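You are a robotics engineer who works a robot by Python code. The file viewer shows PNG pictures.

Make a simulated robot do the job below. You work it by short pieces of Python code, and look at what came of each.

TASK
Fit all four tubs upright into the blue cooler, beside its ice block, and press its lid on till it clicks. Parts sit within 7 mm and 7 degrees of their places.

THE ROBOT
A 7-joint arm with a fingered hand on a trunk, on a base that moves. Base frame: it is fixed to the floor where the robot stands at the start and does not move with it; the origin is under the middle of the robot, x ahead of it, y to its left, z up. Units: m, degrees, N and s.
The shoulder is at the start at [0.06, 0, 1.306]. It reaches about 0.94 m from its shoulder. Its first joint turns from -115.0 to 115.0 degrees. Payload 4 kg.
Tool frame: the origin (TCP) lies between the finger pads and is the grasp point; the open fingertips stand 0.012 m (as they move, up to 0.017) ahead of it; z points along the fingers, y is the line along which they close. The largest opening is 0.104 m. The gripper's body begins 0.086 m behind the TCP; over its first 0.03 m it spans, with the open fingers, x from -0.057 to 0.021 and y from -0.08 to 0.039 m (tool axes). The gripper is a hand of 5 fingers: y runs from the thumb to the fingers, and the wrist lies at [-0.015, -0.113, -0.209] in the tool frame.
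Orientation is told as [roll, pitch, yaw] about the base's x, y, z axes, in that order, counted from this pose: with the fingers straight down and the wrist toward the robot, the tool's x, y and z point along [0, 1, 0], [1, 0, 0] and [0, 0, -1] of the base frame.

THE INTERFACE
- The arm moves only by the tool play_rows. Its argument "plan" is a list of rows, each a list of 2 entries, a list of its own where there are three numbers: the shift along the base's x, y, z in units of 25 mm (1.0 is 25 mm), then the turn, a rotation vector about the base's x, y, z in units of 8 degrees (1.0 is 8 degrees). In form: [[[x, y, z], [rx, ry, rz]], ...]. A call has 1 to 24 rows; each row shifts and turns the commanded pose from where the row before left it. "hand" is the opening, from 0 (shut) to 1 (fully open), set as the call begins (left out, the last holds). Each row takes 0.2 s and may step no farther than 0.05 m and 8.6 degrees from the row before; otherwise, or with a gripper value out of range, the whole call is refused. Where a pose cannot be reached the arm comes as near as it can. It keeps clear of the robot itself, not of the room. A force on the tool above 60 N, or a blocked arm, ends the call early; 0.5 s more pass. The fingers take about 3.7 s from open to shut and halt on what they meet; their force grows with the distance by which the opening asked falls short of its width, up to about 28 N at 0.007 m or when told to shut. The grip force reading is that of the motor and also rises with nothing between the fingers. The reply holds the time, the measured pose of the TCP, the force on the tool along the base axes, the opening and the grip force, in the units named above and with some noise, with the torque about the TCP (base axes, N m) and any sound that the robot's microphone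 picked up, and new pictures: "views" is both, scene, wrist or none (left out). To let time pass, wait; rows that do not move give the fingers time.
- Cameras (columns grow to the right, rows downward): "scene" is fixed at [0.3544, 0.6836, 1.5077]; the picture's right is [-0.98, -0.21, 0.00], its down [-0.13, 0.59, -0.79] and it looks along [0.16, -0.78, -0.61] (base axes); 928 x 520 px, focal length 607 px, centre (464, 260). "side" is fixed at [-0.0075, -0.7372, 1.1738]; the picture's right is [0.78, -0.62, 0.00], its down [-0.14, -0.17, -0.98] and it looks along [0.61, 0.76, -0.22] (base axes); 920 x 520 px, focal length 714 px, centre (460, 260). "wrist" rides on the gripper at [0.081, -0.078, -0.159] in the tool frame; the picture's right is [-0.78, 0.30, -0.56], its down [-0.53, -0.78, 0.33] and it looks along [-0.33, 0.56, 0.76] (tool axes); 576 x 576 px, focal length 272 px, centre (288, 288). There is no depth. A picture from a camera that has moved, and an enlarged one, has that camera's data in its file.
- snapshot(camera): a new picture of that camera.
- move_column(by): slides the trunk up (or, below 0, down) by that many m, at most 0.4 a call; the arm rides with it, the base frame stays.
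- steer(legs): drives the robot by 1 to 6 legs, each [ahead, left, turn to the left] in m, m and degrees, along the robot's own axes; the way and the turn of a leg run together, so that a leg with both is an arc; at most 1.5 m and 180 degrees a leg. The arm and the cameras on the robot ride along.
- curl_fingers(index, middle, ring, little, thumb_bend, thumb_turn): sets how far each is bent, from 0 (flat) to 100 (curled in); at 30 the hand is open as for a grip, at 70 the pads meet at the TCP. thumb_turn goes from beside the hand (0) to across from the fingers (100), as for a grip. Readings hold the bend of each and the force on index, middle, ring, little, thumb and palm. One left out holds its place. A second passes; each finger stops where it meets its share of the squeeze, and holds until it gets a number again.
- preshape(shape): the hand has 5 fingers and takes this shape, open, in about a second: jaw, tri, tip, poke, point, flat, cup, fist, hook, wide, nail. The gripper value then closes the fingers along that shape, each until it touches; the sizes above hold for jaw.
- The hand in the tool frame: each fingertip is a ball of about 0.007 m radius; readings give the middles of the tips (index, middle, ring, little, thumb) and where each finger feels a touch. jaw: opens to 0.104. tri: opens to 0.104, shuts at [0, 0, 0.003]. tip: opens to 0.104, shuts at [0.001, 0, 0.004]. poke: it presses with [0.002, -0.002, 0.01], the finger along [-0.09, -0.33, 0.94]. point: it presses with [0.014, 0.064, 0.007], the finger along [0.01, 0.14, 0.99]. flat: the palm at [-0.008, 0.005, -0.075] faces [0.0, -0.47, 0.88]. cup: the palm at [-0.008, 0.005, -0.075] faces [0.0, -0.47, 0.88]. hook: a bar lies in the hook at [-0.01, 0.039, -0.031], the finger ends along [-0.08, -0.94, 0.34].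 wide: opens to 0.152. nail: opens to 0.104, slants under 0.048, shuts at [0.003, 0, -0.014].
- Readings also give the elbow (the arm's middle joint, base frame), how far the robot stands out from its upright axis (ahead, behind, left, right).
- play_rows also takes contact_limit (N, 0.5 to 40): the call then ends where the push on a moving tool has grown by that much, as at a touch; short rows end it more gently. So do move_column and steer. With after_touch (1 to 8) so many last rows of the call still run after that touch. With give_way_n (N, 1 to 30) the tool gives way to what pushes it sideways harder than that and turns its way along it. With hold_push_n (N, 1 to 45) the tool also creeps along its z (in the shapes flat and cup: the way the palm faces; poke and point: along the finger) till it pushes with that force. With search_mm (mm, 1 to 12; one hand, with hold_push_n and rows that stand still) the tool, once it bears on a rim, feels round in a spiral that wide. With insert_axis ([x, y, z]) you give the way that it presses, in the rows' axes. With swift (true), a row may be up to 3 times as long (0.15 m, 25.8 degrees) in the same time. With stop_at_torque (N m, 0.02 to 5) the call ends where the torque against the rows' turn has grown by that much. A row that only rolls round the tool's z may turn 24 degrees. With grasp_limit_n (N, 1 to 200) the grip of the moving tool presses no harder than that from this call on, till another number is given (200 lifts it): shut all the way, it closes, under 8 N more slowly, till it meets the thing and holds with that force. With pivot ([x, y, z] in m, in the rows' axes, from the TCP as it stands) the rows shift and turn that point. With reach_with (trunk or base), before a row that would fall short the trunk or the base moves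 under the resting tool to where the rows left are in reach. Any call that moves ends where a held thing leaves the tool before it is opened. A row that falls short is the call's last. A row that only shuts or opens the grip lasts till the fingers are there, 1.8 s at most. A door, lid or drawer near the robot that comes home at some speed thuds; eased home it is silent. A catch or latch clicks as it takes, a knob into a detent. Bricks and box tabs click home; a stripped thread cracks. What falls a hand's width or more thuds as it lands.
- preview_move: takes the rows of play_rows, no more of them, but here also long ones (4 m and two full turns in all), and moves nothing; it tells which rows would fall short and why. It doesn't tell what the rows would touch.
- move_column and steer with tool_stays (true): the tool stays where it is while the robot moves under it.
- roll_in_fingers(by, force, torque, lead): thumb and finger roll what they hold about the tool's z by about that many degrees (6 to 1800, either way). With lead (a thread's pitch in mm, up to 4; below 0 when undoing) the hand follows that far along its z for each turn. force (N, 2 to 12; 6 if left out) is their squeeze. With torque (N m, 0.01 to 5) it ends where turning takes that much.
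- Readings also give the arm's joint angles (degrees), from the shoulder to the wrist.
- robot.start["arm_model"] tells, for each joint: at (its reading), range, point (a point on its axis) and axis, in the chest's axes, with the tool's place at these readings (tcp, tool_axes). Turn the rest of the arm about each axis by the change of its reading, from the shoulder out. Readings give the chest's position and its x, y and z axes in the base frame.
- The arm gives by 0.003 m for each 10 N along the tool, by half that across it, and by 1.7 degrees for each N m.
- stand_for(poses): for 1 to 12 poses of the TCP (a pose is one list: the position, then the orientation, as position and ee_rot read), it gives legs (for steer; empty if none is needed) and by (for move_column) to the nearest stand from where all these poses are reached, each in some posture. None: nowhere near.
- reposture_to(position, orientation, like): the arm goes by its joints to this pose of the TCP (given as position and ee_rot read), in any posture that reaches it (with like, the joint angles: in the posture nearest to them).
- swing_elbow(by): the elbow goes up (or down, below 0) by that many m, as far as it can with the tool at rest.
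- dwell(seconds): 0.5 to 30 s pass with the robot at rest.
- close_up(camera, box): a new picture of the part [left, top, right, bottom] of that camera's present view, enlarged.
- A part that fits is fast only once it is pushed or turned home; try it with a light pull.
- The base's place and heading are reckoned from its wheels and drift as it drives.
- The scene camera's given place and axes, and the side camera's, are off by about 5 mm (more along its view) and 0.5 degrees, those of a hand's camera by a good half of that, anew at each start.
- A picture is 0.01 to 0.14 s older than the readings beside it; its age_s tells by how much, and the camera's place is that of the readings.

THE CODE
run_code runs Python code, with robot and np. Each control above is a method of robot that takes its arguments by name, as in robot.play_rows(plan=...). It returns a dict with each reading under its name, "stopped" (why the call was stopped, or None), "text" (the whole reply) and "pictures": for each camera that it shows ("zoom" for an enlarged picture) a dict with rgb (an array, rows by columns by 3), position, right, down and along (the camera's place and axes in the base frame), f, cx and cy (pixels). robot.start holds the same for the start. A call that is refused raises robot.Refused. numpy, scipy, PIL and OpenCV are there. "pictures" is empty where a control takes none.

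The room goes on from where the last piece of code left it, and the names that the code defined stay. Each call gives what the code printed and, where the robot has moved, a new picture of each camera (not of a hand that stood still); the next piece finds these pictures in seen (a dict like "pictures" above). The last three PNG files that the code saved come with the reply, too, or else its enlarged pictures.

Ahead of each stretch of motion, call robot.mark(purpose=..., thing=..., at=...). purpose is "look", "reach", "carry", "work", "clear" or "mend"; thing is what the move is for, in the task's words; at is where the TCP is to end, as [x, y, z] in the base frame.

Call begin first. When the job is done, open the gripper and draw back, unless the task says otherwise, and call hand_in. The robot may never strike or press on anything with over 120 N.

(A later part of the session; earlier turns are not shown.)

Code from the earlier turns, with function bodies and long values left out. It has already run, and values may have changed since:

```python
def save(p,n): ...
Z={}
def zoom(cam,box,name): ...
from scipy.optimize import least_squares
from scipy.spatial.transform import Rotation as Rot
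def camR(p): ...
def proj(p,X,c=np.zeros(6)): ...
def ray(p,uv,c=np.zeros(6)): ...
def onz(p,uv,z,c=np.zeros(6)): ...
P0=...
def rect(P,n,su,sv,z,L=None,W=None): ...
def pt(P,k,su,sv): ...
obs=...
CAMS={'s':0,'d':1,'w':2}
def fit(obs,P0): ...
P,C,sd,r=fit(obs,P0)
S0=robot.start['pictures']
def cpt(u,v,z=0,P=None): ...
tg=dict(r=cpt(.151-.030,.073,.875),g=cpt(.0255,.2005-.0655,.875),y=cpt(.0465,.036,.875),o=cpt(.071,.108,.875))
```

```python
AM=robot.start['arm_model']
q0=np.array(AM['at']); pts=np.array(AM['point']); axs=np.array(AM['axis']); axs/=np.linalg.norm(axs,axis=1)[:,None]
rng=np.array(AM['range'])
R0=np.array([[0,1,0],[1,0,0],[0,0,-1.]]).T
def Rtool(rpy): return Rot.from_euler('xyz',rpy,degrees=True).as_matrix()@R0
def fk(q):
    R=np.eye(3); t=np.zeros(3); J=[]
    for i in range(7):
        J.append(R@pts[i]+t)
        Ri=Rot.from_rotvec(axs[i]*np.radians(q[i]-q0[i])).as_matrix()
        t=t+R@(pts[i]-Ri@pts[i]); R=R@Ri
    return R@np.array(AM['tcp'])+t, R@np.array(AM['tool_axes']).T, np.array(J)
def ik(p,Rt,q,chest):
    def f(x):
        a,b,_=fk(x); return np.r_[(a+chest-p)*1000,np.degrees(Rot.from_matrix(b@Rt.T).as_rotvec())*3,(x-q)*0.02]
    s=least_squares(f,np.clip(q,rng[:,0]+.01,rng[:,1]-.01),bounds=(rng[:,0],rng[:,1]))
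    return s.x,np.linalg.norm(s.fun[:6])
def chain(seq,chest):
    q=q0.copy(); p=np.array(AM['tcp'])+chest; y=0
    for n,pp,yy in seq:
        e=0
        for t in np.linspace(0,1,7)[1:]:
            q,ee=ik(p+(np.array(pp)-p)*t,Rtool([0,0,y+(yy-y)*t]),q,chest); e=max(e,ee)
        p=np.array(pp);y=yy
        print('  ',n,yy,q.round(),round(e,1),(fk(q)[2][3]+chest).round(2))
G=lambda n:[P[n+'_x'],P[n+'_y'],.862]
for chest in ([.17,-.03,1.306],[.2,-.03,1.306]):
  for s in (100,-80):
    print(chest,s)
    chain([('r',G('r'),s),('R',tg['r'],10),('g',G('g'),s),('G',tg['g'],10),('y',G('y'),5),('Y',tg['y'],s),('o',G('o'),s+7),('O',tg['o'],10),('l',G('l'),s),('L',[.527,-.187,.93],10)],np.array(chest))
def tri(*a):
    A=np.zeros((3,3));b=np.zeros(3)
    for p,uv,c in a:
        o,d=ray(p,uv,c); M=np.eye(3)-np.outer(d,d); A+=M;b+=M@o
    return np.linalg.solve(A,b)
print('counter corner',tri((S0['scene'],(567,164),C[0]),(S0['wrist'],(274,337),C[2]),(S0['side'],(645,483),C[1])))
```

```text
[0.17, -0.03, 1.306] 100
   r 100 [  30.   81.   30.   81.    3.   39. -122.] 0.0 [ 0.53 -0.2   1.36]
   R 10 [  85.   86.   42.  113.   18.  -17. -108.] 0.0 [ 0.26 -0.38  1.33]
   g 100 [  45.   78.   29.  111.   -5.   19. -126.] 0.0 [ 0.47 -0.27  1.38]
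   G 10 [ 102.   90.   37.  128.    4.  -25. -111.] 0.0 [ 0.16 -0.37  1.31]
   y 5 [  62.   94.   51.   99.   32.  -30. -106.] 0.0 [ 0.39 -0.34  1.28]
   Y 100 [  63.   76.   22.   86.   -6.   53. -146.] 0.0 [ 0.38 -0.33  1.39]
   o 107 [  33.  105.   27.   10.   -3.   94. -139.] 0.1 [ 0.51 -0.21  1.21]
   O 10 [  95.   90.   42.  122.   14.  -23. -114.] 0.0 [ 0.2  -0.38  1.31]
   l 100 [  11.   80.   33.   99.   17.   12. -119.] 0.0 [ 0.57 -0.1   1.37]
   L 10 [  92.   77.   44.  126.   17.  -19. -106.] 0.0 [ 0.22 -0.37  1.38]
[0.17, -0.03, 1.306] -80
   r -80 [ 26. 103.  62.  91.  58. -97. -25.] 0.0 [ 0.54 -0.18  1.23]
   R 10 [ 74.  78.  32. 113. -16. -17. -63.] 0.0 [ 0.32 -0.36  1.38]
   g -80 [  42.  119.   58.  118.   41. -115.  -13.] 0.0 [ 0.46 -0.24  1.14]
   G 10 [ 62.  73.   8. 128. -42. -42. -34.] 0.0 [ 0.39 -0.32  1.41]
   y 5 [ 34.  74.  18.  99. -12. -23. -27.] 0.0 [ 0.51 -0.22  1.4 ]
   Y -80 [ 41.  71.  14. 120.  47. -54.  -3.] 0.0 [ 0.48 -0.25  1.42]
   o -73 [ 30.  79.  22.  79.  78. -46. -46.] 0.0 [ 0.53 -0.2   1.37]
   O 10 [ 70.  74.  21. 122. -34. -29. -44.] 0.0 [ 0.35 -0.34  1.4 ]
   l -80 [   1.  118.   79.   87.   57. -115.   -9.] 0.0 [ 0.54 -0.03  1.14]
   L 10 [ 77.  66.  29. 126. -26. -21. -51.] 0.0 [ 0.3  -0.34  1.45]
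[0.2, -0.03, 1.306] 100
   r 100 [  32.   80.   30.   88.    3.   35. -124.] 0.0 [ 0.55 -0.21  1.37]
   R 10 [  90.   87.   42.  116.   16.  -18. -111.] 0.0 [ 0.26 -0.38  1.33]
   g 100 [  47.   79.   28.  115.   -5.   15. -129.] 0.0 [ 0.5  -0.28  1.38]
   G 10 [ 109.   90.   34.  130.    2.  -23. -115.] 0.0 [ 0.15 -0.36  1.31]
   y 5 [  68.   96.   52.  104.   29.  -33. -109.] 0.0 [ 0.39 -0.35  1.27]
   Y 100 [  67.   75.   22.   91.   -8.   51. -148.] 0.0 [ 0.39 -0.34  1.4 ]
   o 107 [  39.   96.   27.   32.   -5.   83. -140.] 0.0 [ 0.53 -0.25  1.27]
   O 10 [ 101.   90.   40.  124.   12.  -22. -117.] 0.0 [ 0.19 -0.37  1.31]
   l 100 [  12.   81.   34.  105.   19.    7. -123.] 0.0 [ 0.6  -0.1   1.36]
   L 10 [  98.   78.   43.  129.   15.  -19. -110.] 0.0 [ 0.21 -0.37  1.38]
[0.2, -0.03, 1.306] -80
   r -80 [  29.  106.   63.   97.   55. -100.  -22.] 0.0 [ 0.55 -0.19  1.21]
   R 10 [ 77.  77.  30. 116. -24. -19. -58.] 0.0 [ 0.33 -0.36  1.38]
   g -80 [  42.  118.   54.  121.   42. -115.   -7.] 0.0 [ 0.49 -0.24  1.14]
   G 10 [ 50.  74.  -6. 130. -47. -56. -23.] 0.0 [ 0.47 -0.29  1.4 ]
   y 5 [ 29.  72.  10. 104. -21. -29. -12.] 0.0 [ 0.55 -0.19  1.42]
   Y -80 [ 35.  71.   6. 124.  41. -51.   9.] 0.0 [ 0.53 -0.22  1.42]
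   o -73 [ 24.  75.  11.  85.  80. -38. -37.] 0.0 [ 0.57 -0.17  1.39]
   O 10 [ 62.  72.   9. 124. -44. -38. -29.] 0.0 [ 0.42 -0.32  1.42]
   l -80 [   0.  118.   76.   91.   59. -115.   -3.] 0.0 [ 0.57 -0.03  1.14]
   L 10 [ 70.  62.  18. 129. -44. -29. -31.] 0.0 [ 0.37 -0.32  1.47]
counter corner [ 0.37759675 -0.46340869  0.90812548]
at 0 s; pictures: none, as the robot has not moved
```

```python
for i in range(3):
    r=robot.snapshot(camera='wrist'); print(r['text'],list(r.keys()),{a:b for a,b in r['pictures']['wrist'].items() if a!='rgb'})
cmd=dict(p=np.array(robot.start['position']),R=Rtool([0,0,0]))
LOG=[]
def rows_from(poses):
    p=cmd['p'];R=cmd['R'];rows=[]
    for pp,RR in poses:
        rows.append([list(map(float,(pp-p)/.025)),list(map(float,np.degrees(Rot.from_matrix(RR@R.T).as_rotvec())/8))]); p,R=pp,RR
    return rows
def ease(n):
    t=np.linspace(0,1,n+1)[1:]
    return 0.35*t+0.65*(3*t**2-2*t**3)
def line(p,R=None,n=None,via=None):
    p=np.array(p,float); R=cmd['R'] if R is None else R
    rv=Rot.from_matrix(R@cmd['R'].T).as_rotvec()
    L=np.linalg.norm(p-cmd['p']) if via is None else np.linalg.norm(p-via)+np.linalg.norm(via-cmd['p'])
    if n is None: n=int(min(24,max(2,np.ceil(L/.022),np.ceil(np.degrees(np.linalg.norm(rv))/5.5))))
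    out=[]
    for s in ease(n):
        pp=cmd['p']+(p-cmd['p'])*s if via is None else (1-s)**2*cmd['p']+2*s*(1-s)*np.array(via)+s*s*p
        out.append((pp,Rot.from_rotvec(rv*s).as_matrix()@cmd['R']))
    return out
def show(r):
    for k in ('stopped','time_s','position','ee_rot','force','ft_torque','opening','grip_force','finger forces','fingertips','joint angles','chest position'): print(k,r.get(k))
    for k in r:
        if k not in robot.start: print(k,r[k])
def play(poses,**kw):
    global last
    r=robot.play_rows(plan=rows_from(poses),**kw); last=r
    if r['stopped']: cmd['p']=np.array(r['position']); cmd['R']=Rtool(r['ee_rot'])
    else: cmd['p'],cmd['R']=poses[-1]
    LOG.append((cmd['p'].copy(),cmd['R'].copy(),{k:v for k,v in r.items() if k!='pictures'}))
    print('cmd',cmd['p'].round(4)); show(r); return r
print(robot.preview_move(plan=rows_from(line([.505,-.002,.90],Rtool([0,0,100]))))['text'])
```

```text
taken ['stopped', 'text', 'taken', 'pictures'] {'position': array([ 0.1873, -0.2809,  1.3138]), 'right': array([ 0.2955, -0.777 ,  0.5559]), 'down': array([-0.7776, -0.5336, -0.3327]), 'along': array([ 0.5551, -0.3339, -0.7618]), 'f': 272.5, 'cx': 288.0, 'cy': 288.0, 'age_s': 0.049}
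taken ['stopped', 'text', 'taken', 'pictures'] {'position': array([ 0.1873, -0.2809,  1.3138]), 'right': array([ 0.2955, -0.777 ,  0.5559]), 'down': array([-0.7776, -0.5336, -0.3327]), 'along': array([ 0.5551, -0.3339, -0.7618]), 'f': 272.5, 'cx': 288.0, 'cy': 288.0, 'age_s': 0.049}
taken ['stopped', 'text', 'taken', 'pictures'] {'position': array([ 0.1873, -0.2809,  1.3138]), 'right': array([ 0.2955, -0.777 ,  0.5559]), 'down': array([-0.7776, -0.5336, -0.3327]), 'along': array([ 0.5551, -0.3339, -0.7618]), 'f': 272.5, 'cx': 288.0, 'cy': 288.0, 'age_s': 0.049}
every row is in reach
fingertips at the last pose, as now bent (base frame): [[0.489, 0.055, 0.898], [0.506, 0.059, 0.897], [0.522, 0.062, 0.901], [0.538, 0.063, 0.92], [0.515, -0.059, 0.899]]
at 0 s; pictures: scene, wrist, side
```

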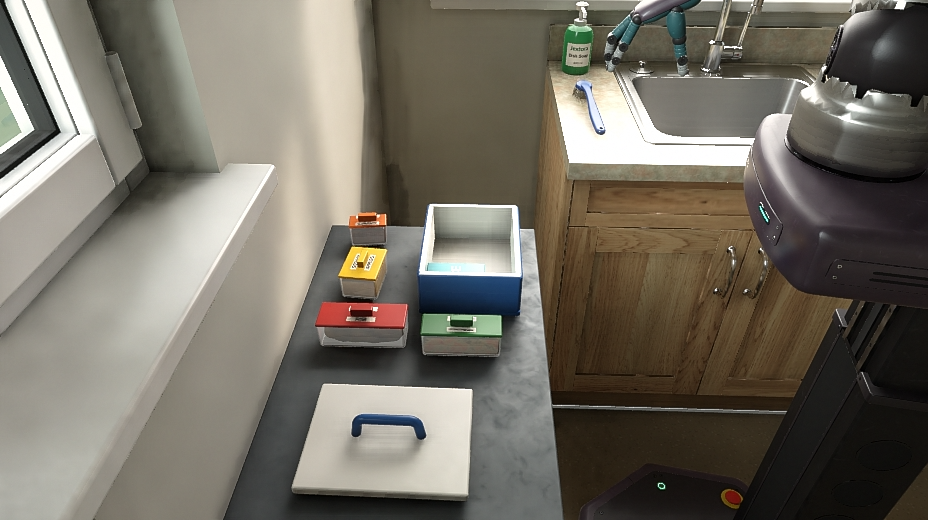

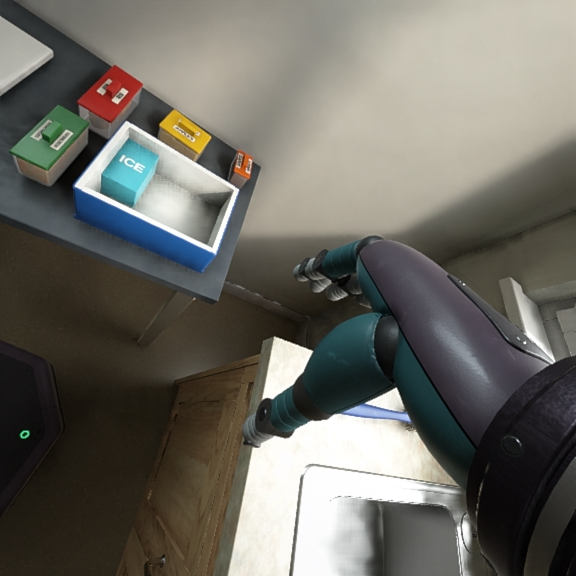

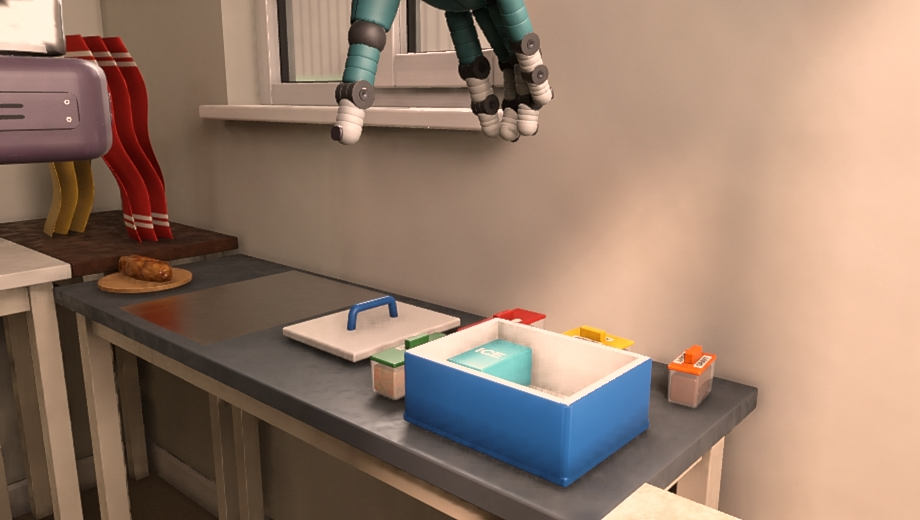

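```python
robot.mark(purpose='reach',thing='green vegetables tub',at=[.505,-.002,.863])
r=play(line([.455,-.215,1.02],Rtool([0,0,50]),n=12),hand=0.33,views='wrist')
W1=r['pictures']['wrist']
def zbox(p,X,c,m=6):
    uv=proj(p,np.array(X),c); h,w=p['rgb'].shape[:2]
    return [int(max(0,uv[:,0].min()-m)),int(max(0,uv[:,1].min()-m)),int(min(w,uv[:,0].max()+m)),int(min(h,uv[:,1].max()+m))]
SG=[(1,1),(-1,1),(-1,-1),(1,-1)]
def corners(k): return [pt(P,k,a,b) for a,b in SG]
zoom('wrist',zbox(W1,corners('c'),C[2],18),'w1_c')
zoom('wrist',zbox(W1,corners('g')+corners('r')+corners('gb'),C[2]),'w1_gr')
zoom('wrist',zbox(W1,corners('y')+corners('o')+corners('ob'),C[2]),'w1_yo')
```

```text
cmd [ 0.455 -0.215  1.02 ]
stopped None
time_s 3.8
position [0.4543, -0.2141, 1.0186]
ee_rot [0.0, 0.0, 50.1]
force [-0.3, -0.8, 0.2]
ft_torque [-0.03, -0.01, -0.01]
opening 0.0348
grip_force 0.0
finger forces [0.0, 0.0, 0.0, 0.0, 0.1, 0.0]
fingertips [[0.0061, 0.024, 0.0041], [-0.011, 0.025, 0.0032], [-0.0269, 0.0243, 0.0001], [-0.0416, 0.0267, -0.0119], [0.0001, -0.0246, 0.0025]]
joint angles [67.0, 56.3, 32.1, 97.7, 17.7, 36.6, -111.7]
chest position [0.0021, -0.0006, 1.3056]
joints allow a turn about the tool's z of [360.0, -140.0]
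w1_c (576, 576, 3) {'position': array([ 0.3419, -0.2218,  1.1789]), 'right': array([ 0.7856, -0.2718,  0.5558]), 'down': array([-0.0892, -0.9388, -0.3328]), 'along': array([ 0.6122,  0.2119, -0.7618]), 'f': 679.5, 'cx': 356.6, 'cy': 157.1, 'age_s': 0.037}
w1_gr (576, 576, 3) {'position': array([ 0.3419, -0.2218,  1.1789]), 'right': array([ 0.7856, -0.2718,  0.5558]), 'down': array([-0.0892, -0.9388, -0.3328]), 'along': array([ 0.6122,  0.2119, -0.7618]), 'f': 867.2, 'cx': 436.0, 'cy': 509.2, 'age_s': 0.037}
w1_yo (576, 576, 3) {'position': array([ 0.3419, -0.2218,  1.1789]), 'right': array([ 0.7856, -0.2718,  0.5558]), 'down': array([-0.0892, -0.9388, -0.3328]), 'along': array([ 0.6122,  0.2119, -0.7618]), 'f': 1265.8, 'cx': 4.6, 'cy': 185.8, 'age_s': 0.037}
at 4 s; pictures: scene, wrist, side, w1_c.png, w1_gr.png, w1_yo.png
```

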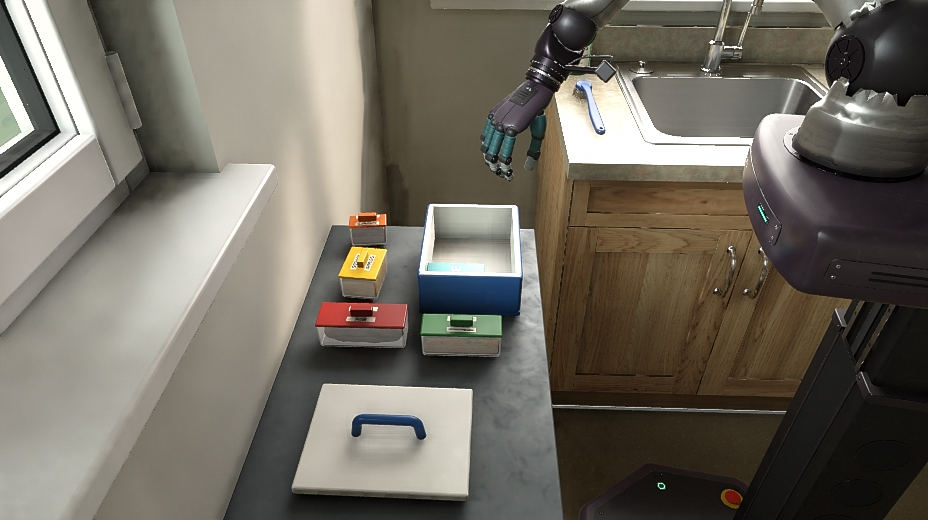

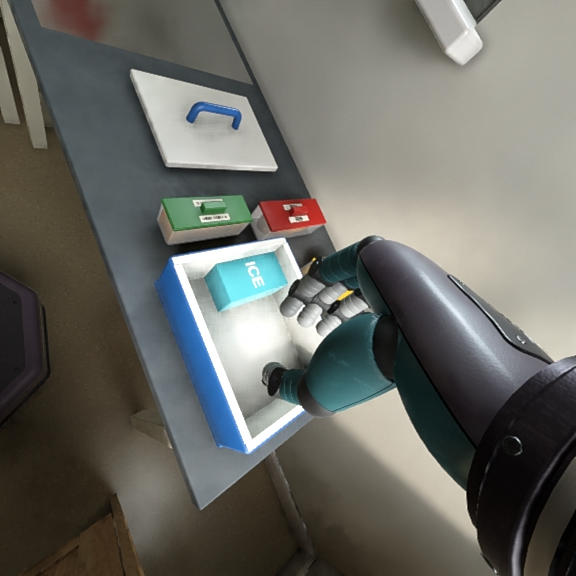

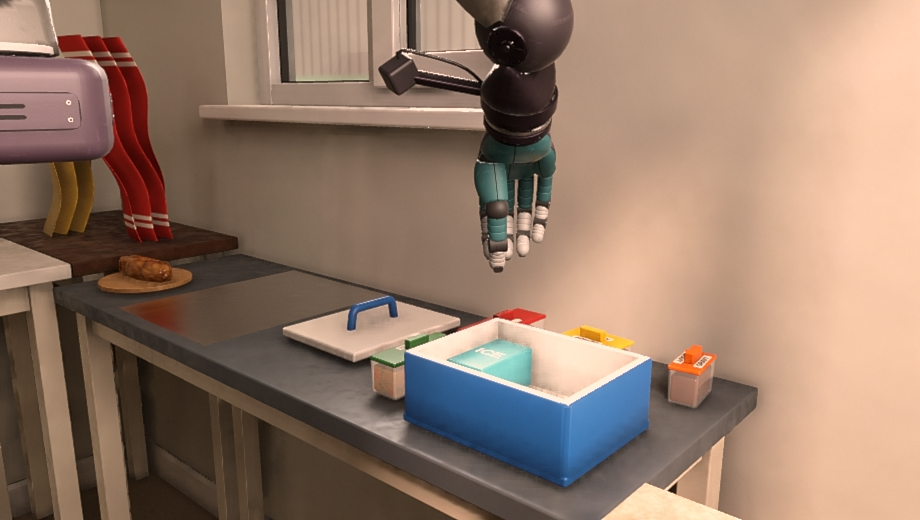

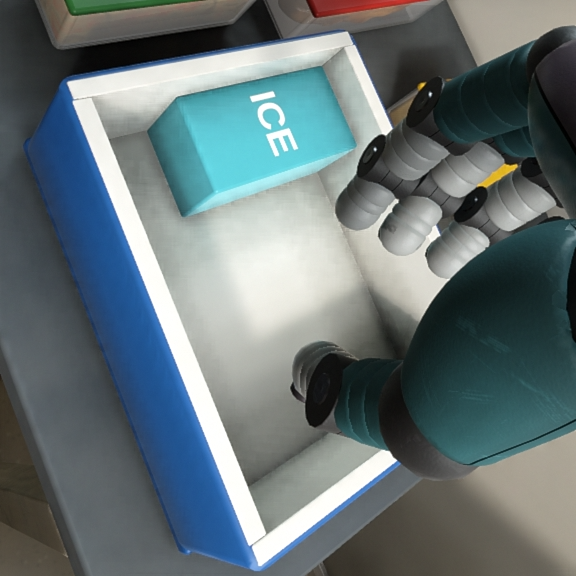

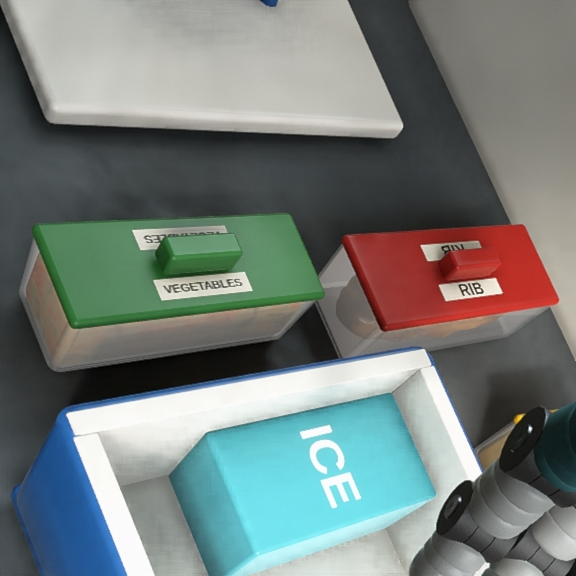

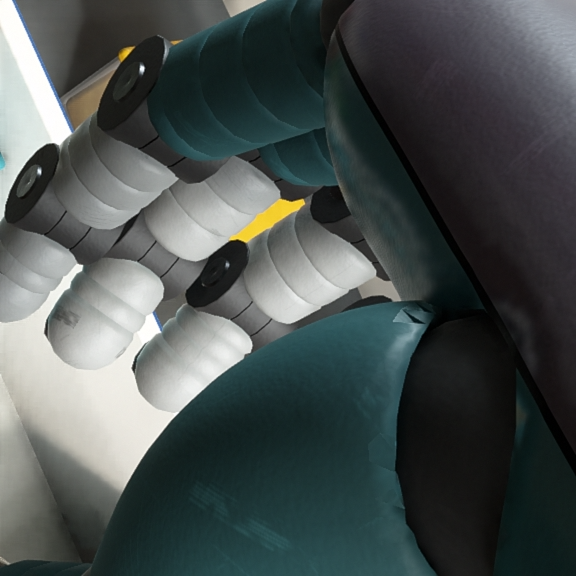

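```python
obs=[o for o in obs if o[:4] not in [('d_c','c',-1,1),('w_c','i',-1,1)]]
obs+=[('w1_c','c',-1,1,92,97),('w1_c','c',1,1,343,46),('w1_c','c',-1,-1,266,535),('w1_c','i',-1,1,178,97),('w1_c','i',1,1,322,67),('w1_c','i',1,-1,357,146),('w1_c','i',-1,-1,213,193),('w1_c','if',-1,-1,183,217),('w1_c','if',-1,1,148,130),
('w1_gr','c',-1,1,98,433),('w1_gr','c',1,1,420,368),('w1_gr','i',-1,1,208,433),('w1_gr','i',1,1,391,392),('w1_gr','i',1,-1,437,496),('w1_gr','i',-1,-1,253,556),
('w1_gr','g',-1,1,34,223),('w1_gr','g',1,1,290,212),('w1_gr','g',1,-1,326,294),('w1_gr','g',-1,-1,75,324),('w1_gr','gk',-1,1,162,237),('w1_gr','gk',1,1,234,233),('w1_gr','gk',1,-1,243,252),('w1_gr','gk',-1,-1,171,257),
('w1_gr','r',-1,1,344,235),('w1_gr','r',1,1,523,224),('w1_gr','r',1,-1,560,300),('w1_gr','r',-1,-1,386,327),('w1_gr','l',-1,-1,50,113),('w1_gr','l',1,-1,404,129)]
P,C,sd,r=fit(obs,P)
def rep():
    print(' '.join(f"{k}={np.degrees(P[k]):.2f}" if k.endswith('_a') else f"{k}={P[k]*1000:.1f}({sd[k]*1000:.1f})" for k in P))
    print((C[:,:3]*1000).round(1),np.degrees(C[:,3:]).round(2))
rep()
for o,e in zip(obs,r[:2*len(obs)].reshape(-1,2)):
    if abs(e).max()>2: print(o,e)
r=play(line([P['g_x'],P['g_y'],.905],Rtool([0,0,90+np.degrees(P['g_a'])]),n=12,via=np.array([.50,-.03,1.0])),hand=0.26,views='wrist')
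W2=r['pictures']['wrist']
zoom('wrist',zbox(W2,corners('g')+corners('gb'),C[2]),'w2_g')
zoom('scene',[410,250,515,362],'s2')
zoom('side',[360,260,480,380],'d2')
```

```text
zt=801.2(2.5) c_x=527.5(1.2) c_y=-187.1(0.9) c_a=9.98 c_L=151.1(0.7) c_W=200.7(0.8) c_z=889.7(2.3) c_f=817.2(2.6) i_L=99.2(0.6) i_W=54.0(0.4) i_z=865.2(2.4) i_x=0.5(0.5) i_y=0.6(0.4) r_x=667.6(1.7) r_y=7.2(1.4) r_a=10.06 r_L=141.5(0.7) r_W=54.8(0.3) r_z=850.7(2.4) g_x=505.8(1.1) g_y=-2.8(1.1) g_a=10.18 g_L=126.5(0.6) g_W=46.8(0.3) g_z=850.6(2.4) y_x=712.5(1.9) y_y=-124.6(1.4) y_a=4.72 y_L=67.6(0.5) y_W=88.3(0.5) y_z=851.0(2.5) o_x=750.0(2.1) o_y=-256.4(1.5) o_a=16.80 o_L=72.8(0.5) o_W=38.8(0.4) o_z=851.1(2.5) k_L=35.0(0.3) k_W=10.8(0.2) k_h=14.1(0.2) l_x=563.4(1.4) l_y=199.3(1.7) l_a=9.31 l_L=223.5(1.0) l_W=171.7(0.9) l_z=820.2(2.5) ko_L=36.3(0.8)
[[-0.7 -1.8 -2.4]
 [-0.9 -1.1  1.4]
 [-0.3  0.5  1.4]] [[-0.33  0.11  0.01]
 [ 0.36 -0.15  0.16]
 [ 0.15  0.28  0.15]]
('s_yo', 'yk', 1, -1, 446, 235) [ 2.25604181 -0.50580048]
('w_yo', 'o', -1, 1, 430, 396) [ 0.92799279 -2.18948211]
('w1_c', 'i', -1, -1, 213, 193) [ 2.43872604 -0.28818586]
('w1_gr', 'i', -1, -1, 253, 556) [ 2.85884548 -1.17441626]
('w1_gr', 'l', -1, -1, 50, 113) [ 1.0295136  -4.24290232]
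cmd [ 0.5058 -0.0028  0.905 ]
stopped None
time_s 7.0
position [0.5047, -0.0029, 0.9059]
ee_rot [0.0, 0.2, 100.1]
force [-0.3, 0.2, 0.9]
ft_torque [-0.01, 0.0, 0.05]
opening 0.0279
grip_force 0.0
finger forces [0.0, 0.0, 0.0, 0.0, 0.1, 0.1]
fingertips [[0.0066, 0.0217, 0.0045], [-0.0115, 0.0209, 0.0039], [-0.0269, 0.0228, -0.0001], [-0.043, 0.0235, -0.0125], [0.0, -0.0211, 0.0031]]
joint angles [34.8, 75.7, 31.6, 82.8, 0.8, 44.6, -121.2]
chest position [0.0029, -0.001, 1.3061]
joints allow a turn about the tool's z of [190.0, -110.0]
w2_g (576, 576, 3) {'position': array([ 0.4391, -0.0919,  1.0658]), 'right': array([0.7129, 0.429 , 0.5548]), 'down': array([ 0.6616, -0.6738, -0.3292]), 'along': array([ 0.2326,  0.6016, -0.7641]), 'f': 957.1, 'cx': 470.6, 'cy': 75.5, 'age_s': 0.036}
s2 (520, 928, 3) {'position': array([0.3544, 0.6836, 1.5077]), 'right': array([-0.9784, -0.2067,  0.    ]), 'down': array([-0.1256,  0.5945, -0.7943]), 'along': array([ 0.1642, -0.7771, -0.6076]), 'f': 2818.4, 'cx': 471.0, 'cy': 46.4, 'age_s': 0.089}
d2 (520, 920, 3) {'position': array([-0.0075, -0.7372,  1.1738]), 'right': array([ 0.783, -0.622,  0.   ]), 'down': array([-0.1359, -0.1711, -0.9758]), 'along': array([ 0.6069,  0.7641, -0.2185]), 'f': 3095.5, 'cx': 633.3, 'cy': 0.0, 'age_s': 0.116}
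at 7 s; pictures: scene, wrist, side, w2_g.png, s2.png, d2.png
```

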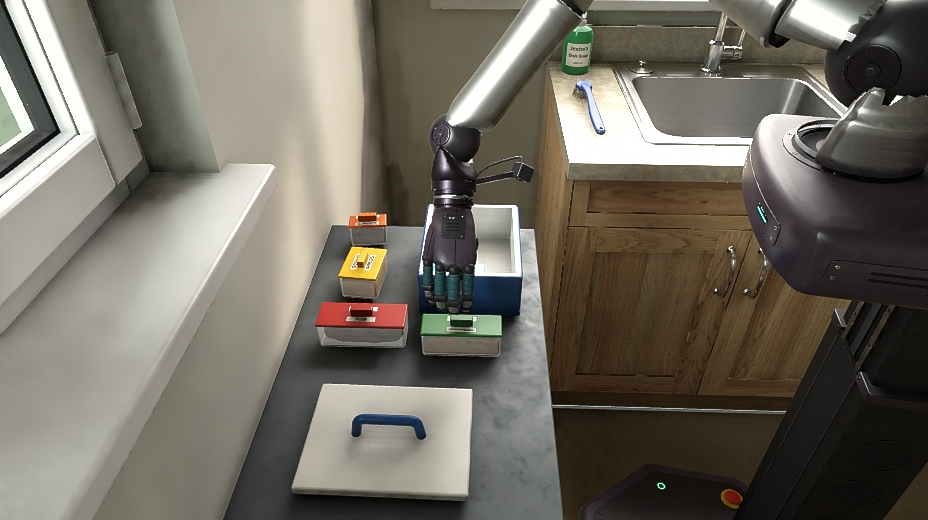

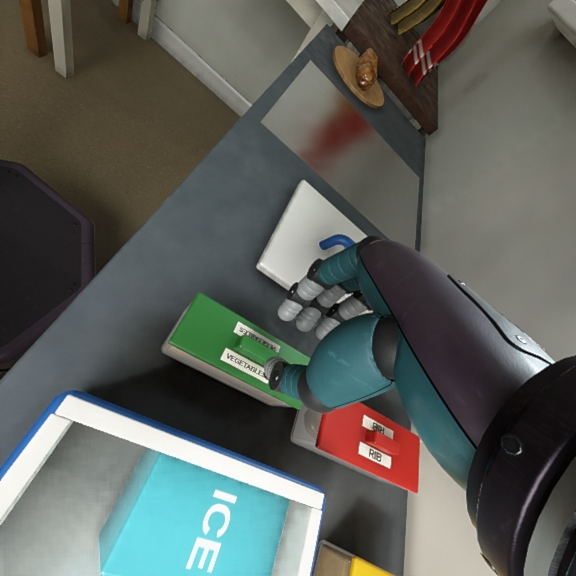

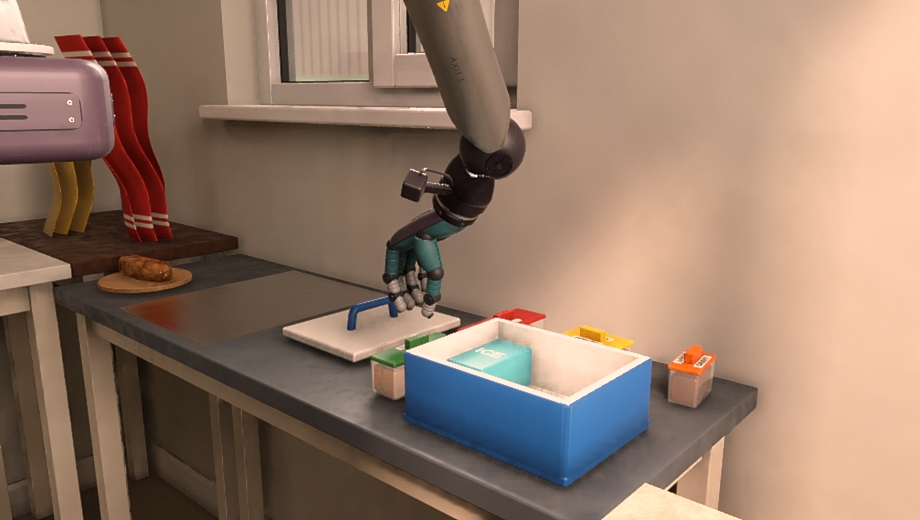

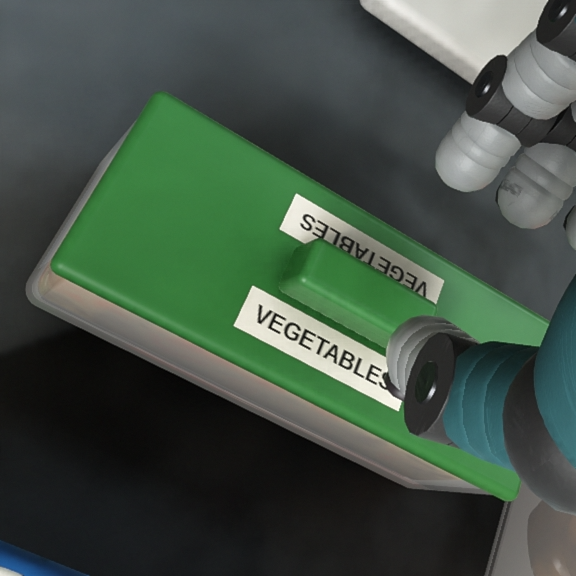

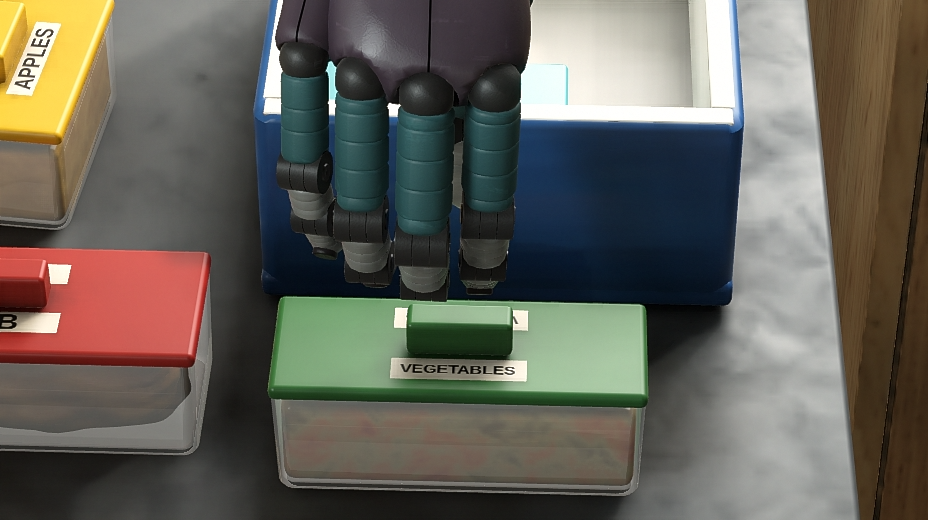

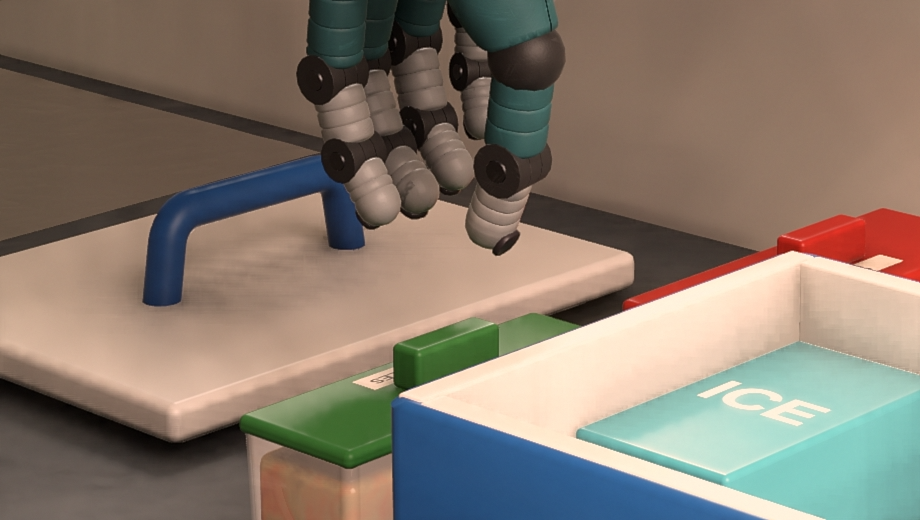

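```python
zoom('wrist',[30,380,226,576],'w2_c1')
zoom('wrist',[250,390,436,576],'w2_c2')
CAMT=np.array([0.081,-0.078,-0.159])
RCT=camR(W1)@Rtool([0,0,50.1])   # cam axes in tool frame
def toolpose(w):
    R=camR(w).T@RCT; return w['position']-R@CAMT,R
tp,tR=toolpose(W2); print(tp,RCT)
def ontoolx(p,uv,x,c,tp,tR):
    o,d=ray(p,uv,c); o=tR.T@(o-tp); d=tR.T@d; return (o+d*(x-o[0])/d[0])*1000
for n,uv,x in [('th tip',(492,223),0),('th IP',(499,171),.008),('th IP c',(512,168),0),('th MCP',(527,60),0),('ix tip',(378,204),.006),('ix DIP c',(353,158),.007),('ix PIP c',(332,77),.009),('mid tip',(414,192),-.011),('ring tip',(451,171),-.027),('ring DIP c',(429,124),-.028)]:
    print(n,ontoolx(Z['d2'],uv,x,C[1],tp,tR).round(1))
def tt(*a): return (tR.T@(tri(*a)-tp)*1000).round(1)
print('thIP',tt((Z['d2'],(499,171),C[1]),(Z['w2_g'],(426,381),C[2])))
print('ixDIP',tt((Z['d2'],(337,161),C[1]),(Z['w2_g'],(484,88),C[2])))
print('ixPIP',tt((Z['d2'],(315,80),C[1]),(Z['w2_g'],(560,10),C[2])))
print('ixtip',tt((Z['d2'],(378,204),C[1]),(Z['w2_g'],(467,160),C[2])))
zoom('wrist',[245,245,395,405],'w2_f')
```

```text
w2_c1 (576, 576, 3) {'position': array([ 0.4391, -0.0919,  1.0658]), 'right': array([0.7129, 0.429 , 0.5548]), 'down': array([ 0.6616, -0.6738, -0.3292]), 'along': array([ 0.2326,  0.6016, -0.7641]), 'f': 800.8, 'cx': 758.2, 'cy': -270.4, 'age_s': 0.036}
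w2_c2 (576, 576, 3) {'position': array([ 0.4391, -0.0919,  1.0658]), 'right': array([0.7129, 0.429 , 0.5548]), 'down': array([ 0.6616, -0.6738, -0.3292]), 'along': array([ 0.2326,  0.6016, -0.7641]), 'f': 843.9, 'cx': 117.7, 'cy': -315.9, 'age_s': 0.036}
[ 0.50542531 -0.00165191  0.90648197] [[-0.77702568  0.29547674 -0.55580985]
 [-0.53370183 -0.77742359  0.33282865]
 [-0.33375657  0.55525314  0.76177457]]
th tip [  0.  -20.8   2.8]
th IP [  8.  -31.6 -16.9]
th IP c [  0.  -29.2 -15.7]
th MCP [  0.  -35.6 -49.4]
ix tip [ 6.  21.5  4. ]
ix DIP c [ 7.  31.1 -9. ]
ix PIP c [  9.   37.5 -33.8]
mid tip [-11.   23.2   4.2]
ring tip [-27.   22.9   0.9]
ring DIP c [-28.   33.4 -12.2]
thIP [  7.8 -32.  -17.1]
ixDIP [13.4 29.5 -9.5]
ixPIP [ 15.3  36.7 -33.8]
ixtip [ 4.9 21.1  4.2]
w2_f (576, 576, 3) {'position': array([ 0.4391, -0.0919,  1.0658]), 'right': array([0.7129, 0.429 , 0.5548]), 'down': array([ 0.6616, -0.6738, -0.3292]), 'along': array([ 0.2326,  0.6016, -0.7641]), 'f': 981.0, 'cx': 172.8, 'cy': 154.8, 'age_s': 0.036}
at 7 s; pictures: w2_c1.png, w2_c2.png, w2_f.png
```

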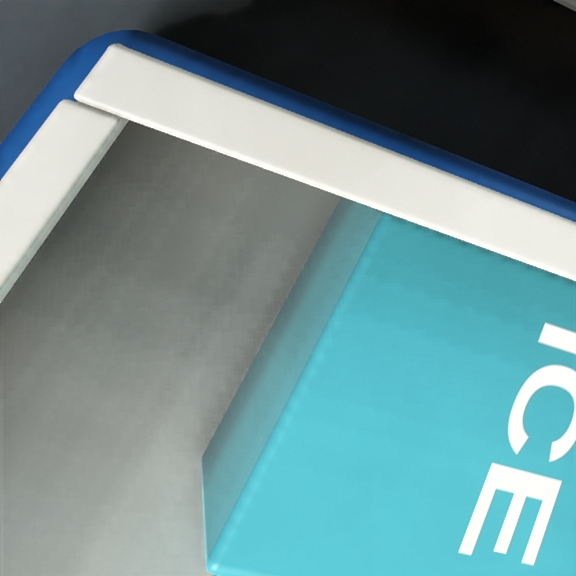

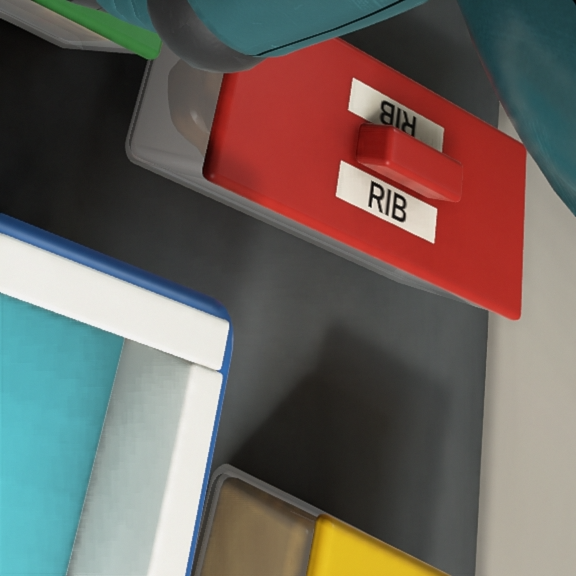

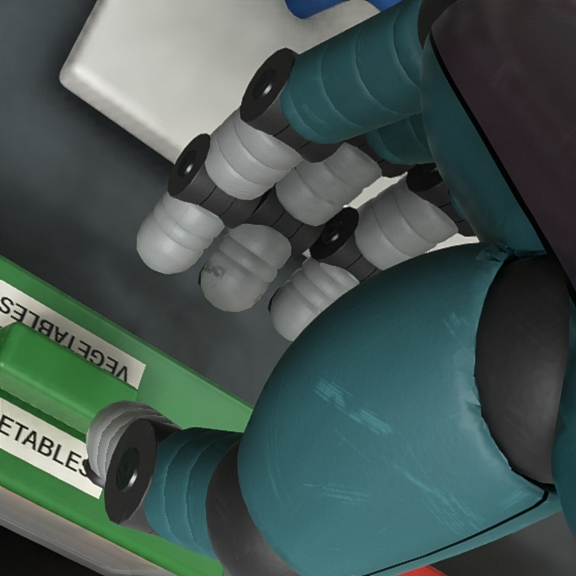

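```python
obs+=[('w2_c1','c',-1,1,121,117),('w2_c1','i',-1,-1,207,571),('w2_c1','if',-1,-1,202,458),('w2_c2','c',1,1,184,357),('w2_c2','r',-1,-1,205,177),('w2_c2','r',1,-1,521,322),('w2_c2','r',1,1,527,144),
('w2_g','g',-1,1,157,90),('w2_g','g',-1,-1,50,271),('w2_g','g',1,-1,514,504)]
P,C,sd,r=fit(obs,P); rep()
print(r[2*len(obs)-20:2*len(obs)].reshape(-1,2).round(1))
r=robot.preshape(shape='tip'); show(r); print(r['bend'])
r=play(line([P['g_x'],P['g_y'],.890],Rtool([0,0,np.degrees(P['g_a'])]),n=14),hand=0.48,views='wrist')
W3=r['pictures']['wrist']
zoom('wrist',zbox(W3,corners('g')+corners('gb'),C[2]),'w3_g')
zoom('scene',[410,250,515,362],'s3')
zoom('side',[360,260,480,380],'d3')
print(toolpose(W3)[0])
```

```text
zt=798.5(2.4) c_x=530.1(1.2) c_y=-185.7(0.9) c_a=10.10 c_L=151.8(0.7) c_W=202.0(0.7) c_z=887.0(2.2) c_f=813.8(2.4) i_L=99.3(0.6) i_W=54.5(0.4) i_z=862.5(2.2) i_x=0.6(0.5) i_y=0.6(0.4) r_x=670.6(1.7) r_y=9.8(1.3) r_a=10.18 r_L=142.5(0.7) r_W=55.2(0.3) r_z=848.4(2.2) g_x=508.0(1.1) g_y=-0.6(0.9) g_a=10.32 g_L=127.2(0.6) g_W=47.1(0.3) g_z=848.1(2.2) y_x=716.0(1.8) y_y=-122.6(1.3) y_a=4.81 y_L=67.9(0.5) y_W=88.7(0.5) y_z=848.3(2.3) o_x=754.0(2.0) o_y=-255.0(1.4) o_a=16.90 o_L=73.1(0.5) o_W=39.0(0.4) o_z=848.2(2.3) k_L=35.1(0.3) k_W=10.9(0.2) k_h=14.2(0.2) l_x=565.5(1.4) l_y=202.6(1.5) l_a=9.39 l_L=224.6(1.0) l_W=172.3(0.9) l_z=817.7(2.4) ko_L=36.5(0.8)
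[[-1.2 -0.7 -6.7]
 [ 1.3  0.3  0.4]
 [ 1.1 -0.1  2.9]] [[-0.24  0.24  0.05]
 [ 0.35 -0.05  0.14]
 [ 0.07  0.47  0.2 ]]
[[-1.3 -0.4]
 [-1.2 -3. ]
 [-0.9 -0.1]
 [ 0.6  1.7]
 [ 0.3  0.1]
 [-2.4 -1. ]
 [-2.   0.9]
 [-0.1 -0.7]
 [-0.5 -2.6]
 [-0.9 -2.5]]
stopped None
time_s 7.9
position [0.5047, -0.003, 0.9061]
ee_rot [0.0, 0.2, 100.0]
force [0.8, 1.3, -0.5]
ft_torque [0.02, -0.01, -0.02]
opening 0.093
grip_force 0.1
finger forces [0.1, 0.1, 0.0, 0.0, 0.1, 0.0]
fingertips [[-0.0004, 0.0574, 0.0016], [-0.0088, -0.0032, -0.045], [-0.0256, -0.0067, -0.0512], [-0.0371, -0.0079, -0.0582], [-0.0004, -0.0585, 0.0018]]
joint angles [34.9, 75.6, 31.7, 82.8, 0.8, 44.6, -121.2]
chest position [0.0029, -0.001, 1.3061]
[31.0, 92.0, 93.0, 93.0, 31.0, 99.0]
cmd [ 5.08e-01 -6.00e-04  8.90e-01]
stopped None
time_s 11.2
position [0.5069, -0.0007, 0.8908]
ee_rot [0.1, 0.2, 10.2]
force [-0.1, -0.1, -0.1]
ft_torque [0.02, 0.0, 0.0]
opening 0.0484
grip_force 0.0
finger forces [0.1, 0.0, 0.1, 0.1, 0.1, 0.0]
fingertips [[-0.0006, 0.0315, 0.0041], [-0.0084, -0.0053, -0.0468], [-0.0251, -0.0067, -0.0552], [-0.0363, -0.008, -0.0625], [0.0002, -0.0328, 0.0025]]
joint angles [52.6, 87.7, 49.2, 111.1, 25.2, -38.2, -90.5]
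chest position [0.0024, -0.0012, 1.3061]
joints allow a turn about the tool's z of [80.0, -200.0]
w3_g (576, 576, 3) {'position': array([0.4165, 0.0659, 1.0511]), 'right': array([ 0.4307, -0.713 ,  0.5533]), 'down': array([-0.6717, -0.6627, -0.3311]), 'along': array([ 0.6027, -0.2291, -0.7644]), 'f': 867.2, 'cx': 436.0, 'cy': 63.6, 'age_s': 0.052}
s3 (520, 928, 3) {'position': array([0.3544, 0.6836, 1.5077]), 'right': array([-0.9784, -0.2067,  0.    ]), 'down': array([-0.1256,  0.5945, -0.7943]), 'along': array([ 0.1642, -0.7771, -0.6076]), 'f': 2818.4, 'cx': 471.0, 'cy': 46.4, 'age_s': 0.105}
d3 (520, 920, 3) {'position': array([-0.0075, -0.7372,  1.1738]), 'right': array([ 0.783, -0.622,  0.   ]), 'down': array([-0.1359, -0.1711, -0.9758]), 'along': array([ 0.6069,  0.7641, -0.2185]), 'f': 3095.5, 'cx': 633.3, 'cy': 0.0, 'age_s': 0.065}
[5.07018195e-01 2.10153110e-04 8.91671958e-01]
at 11 s; pictures: scene, wrist, side, w3_g.png, s3.png, d3.png
```

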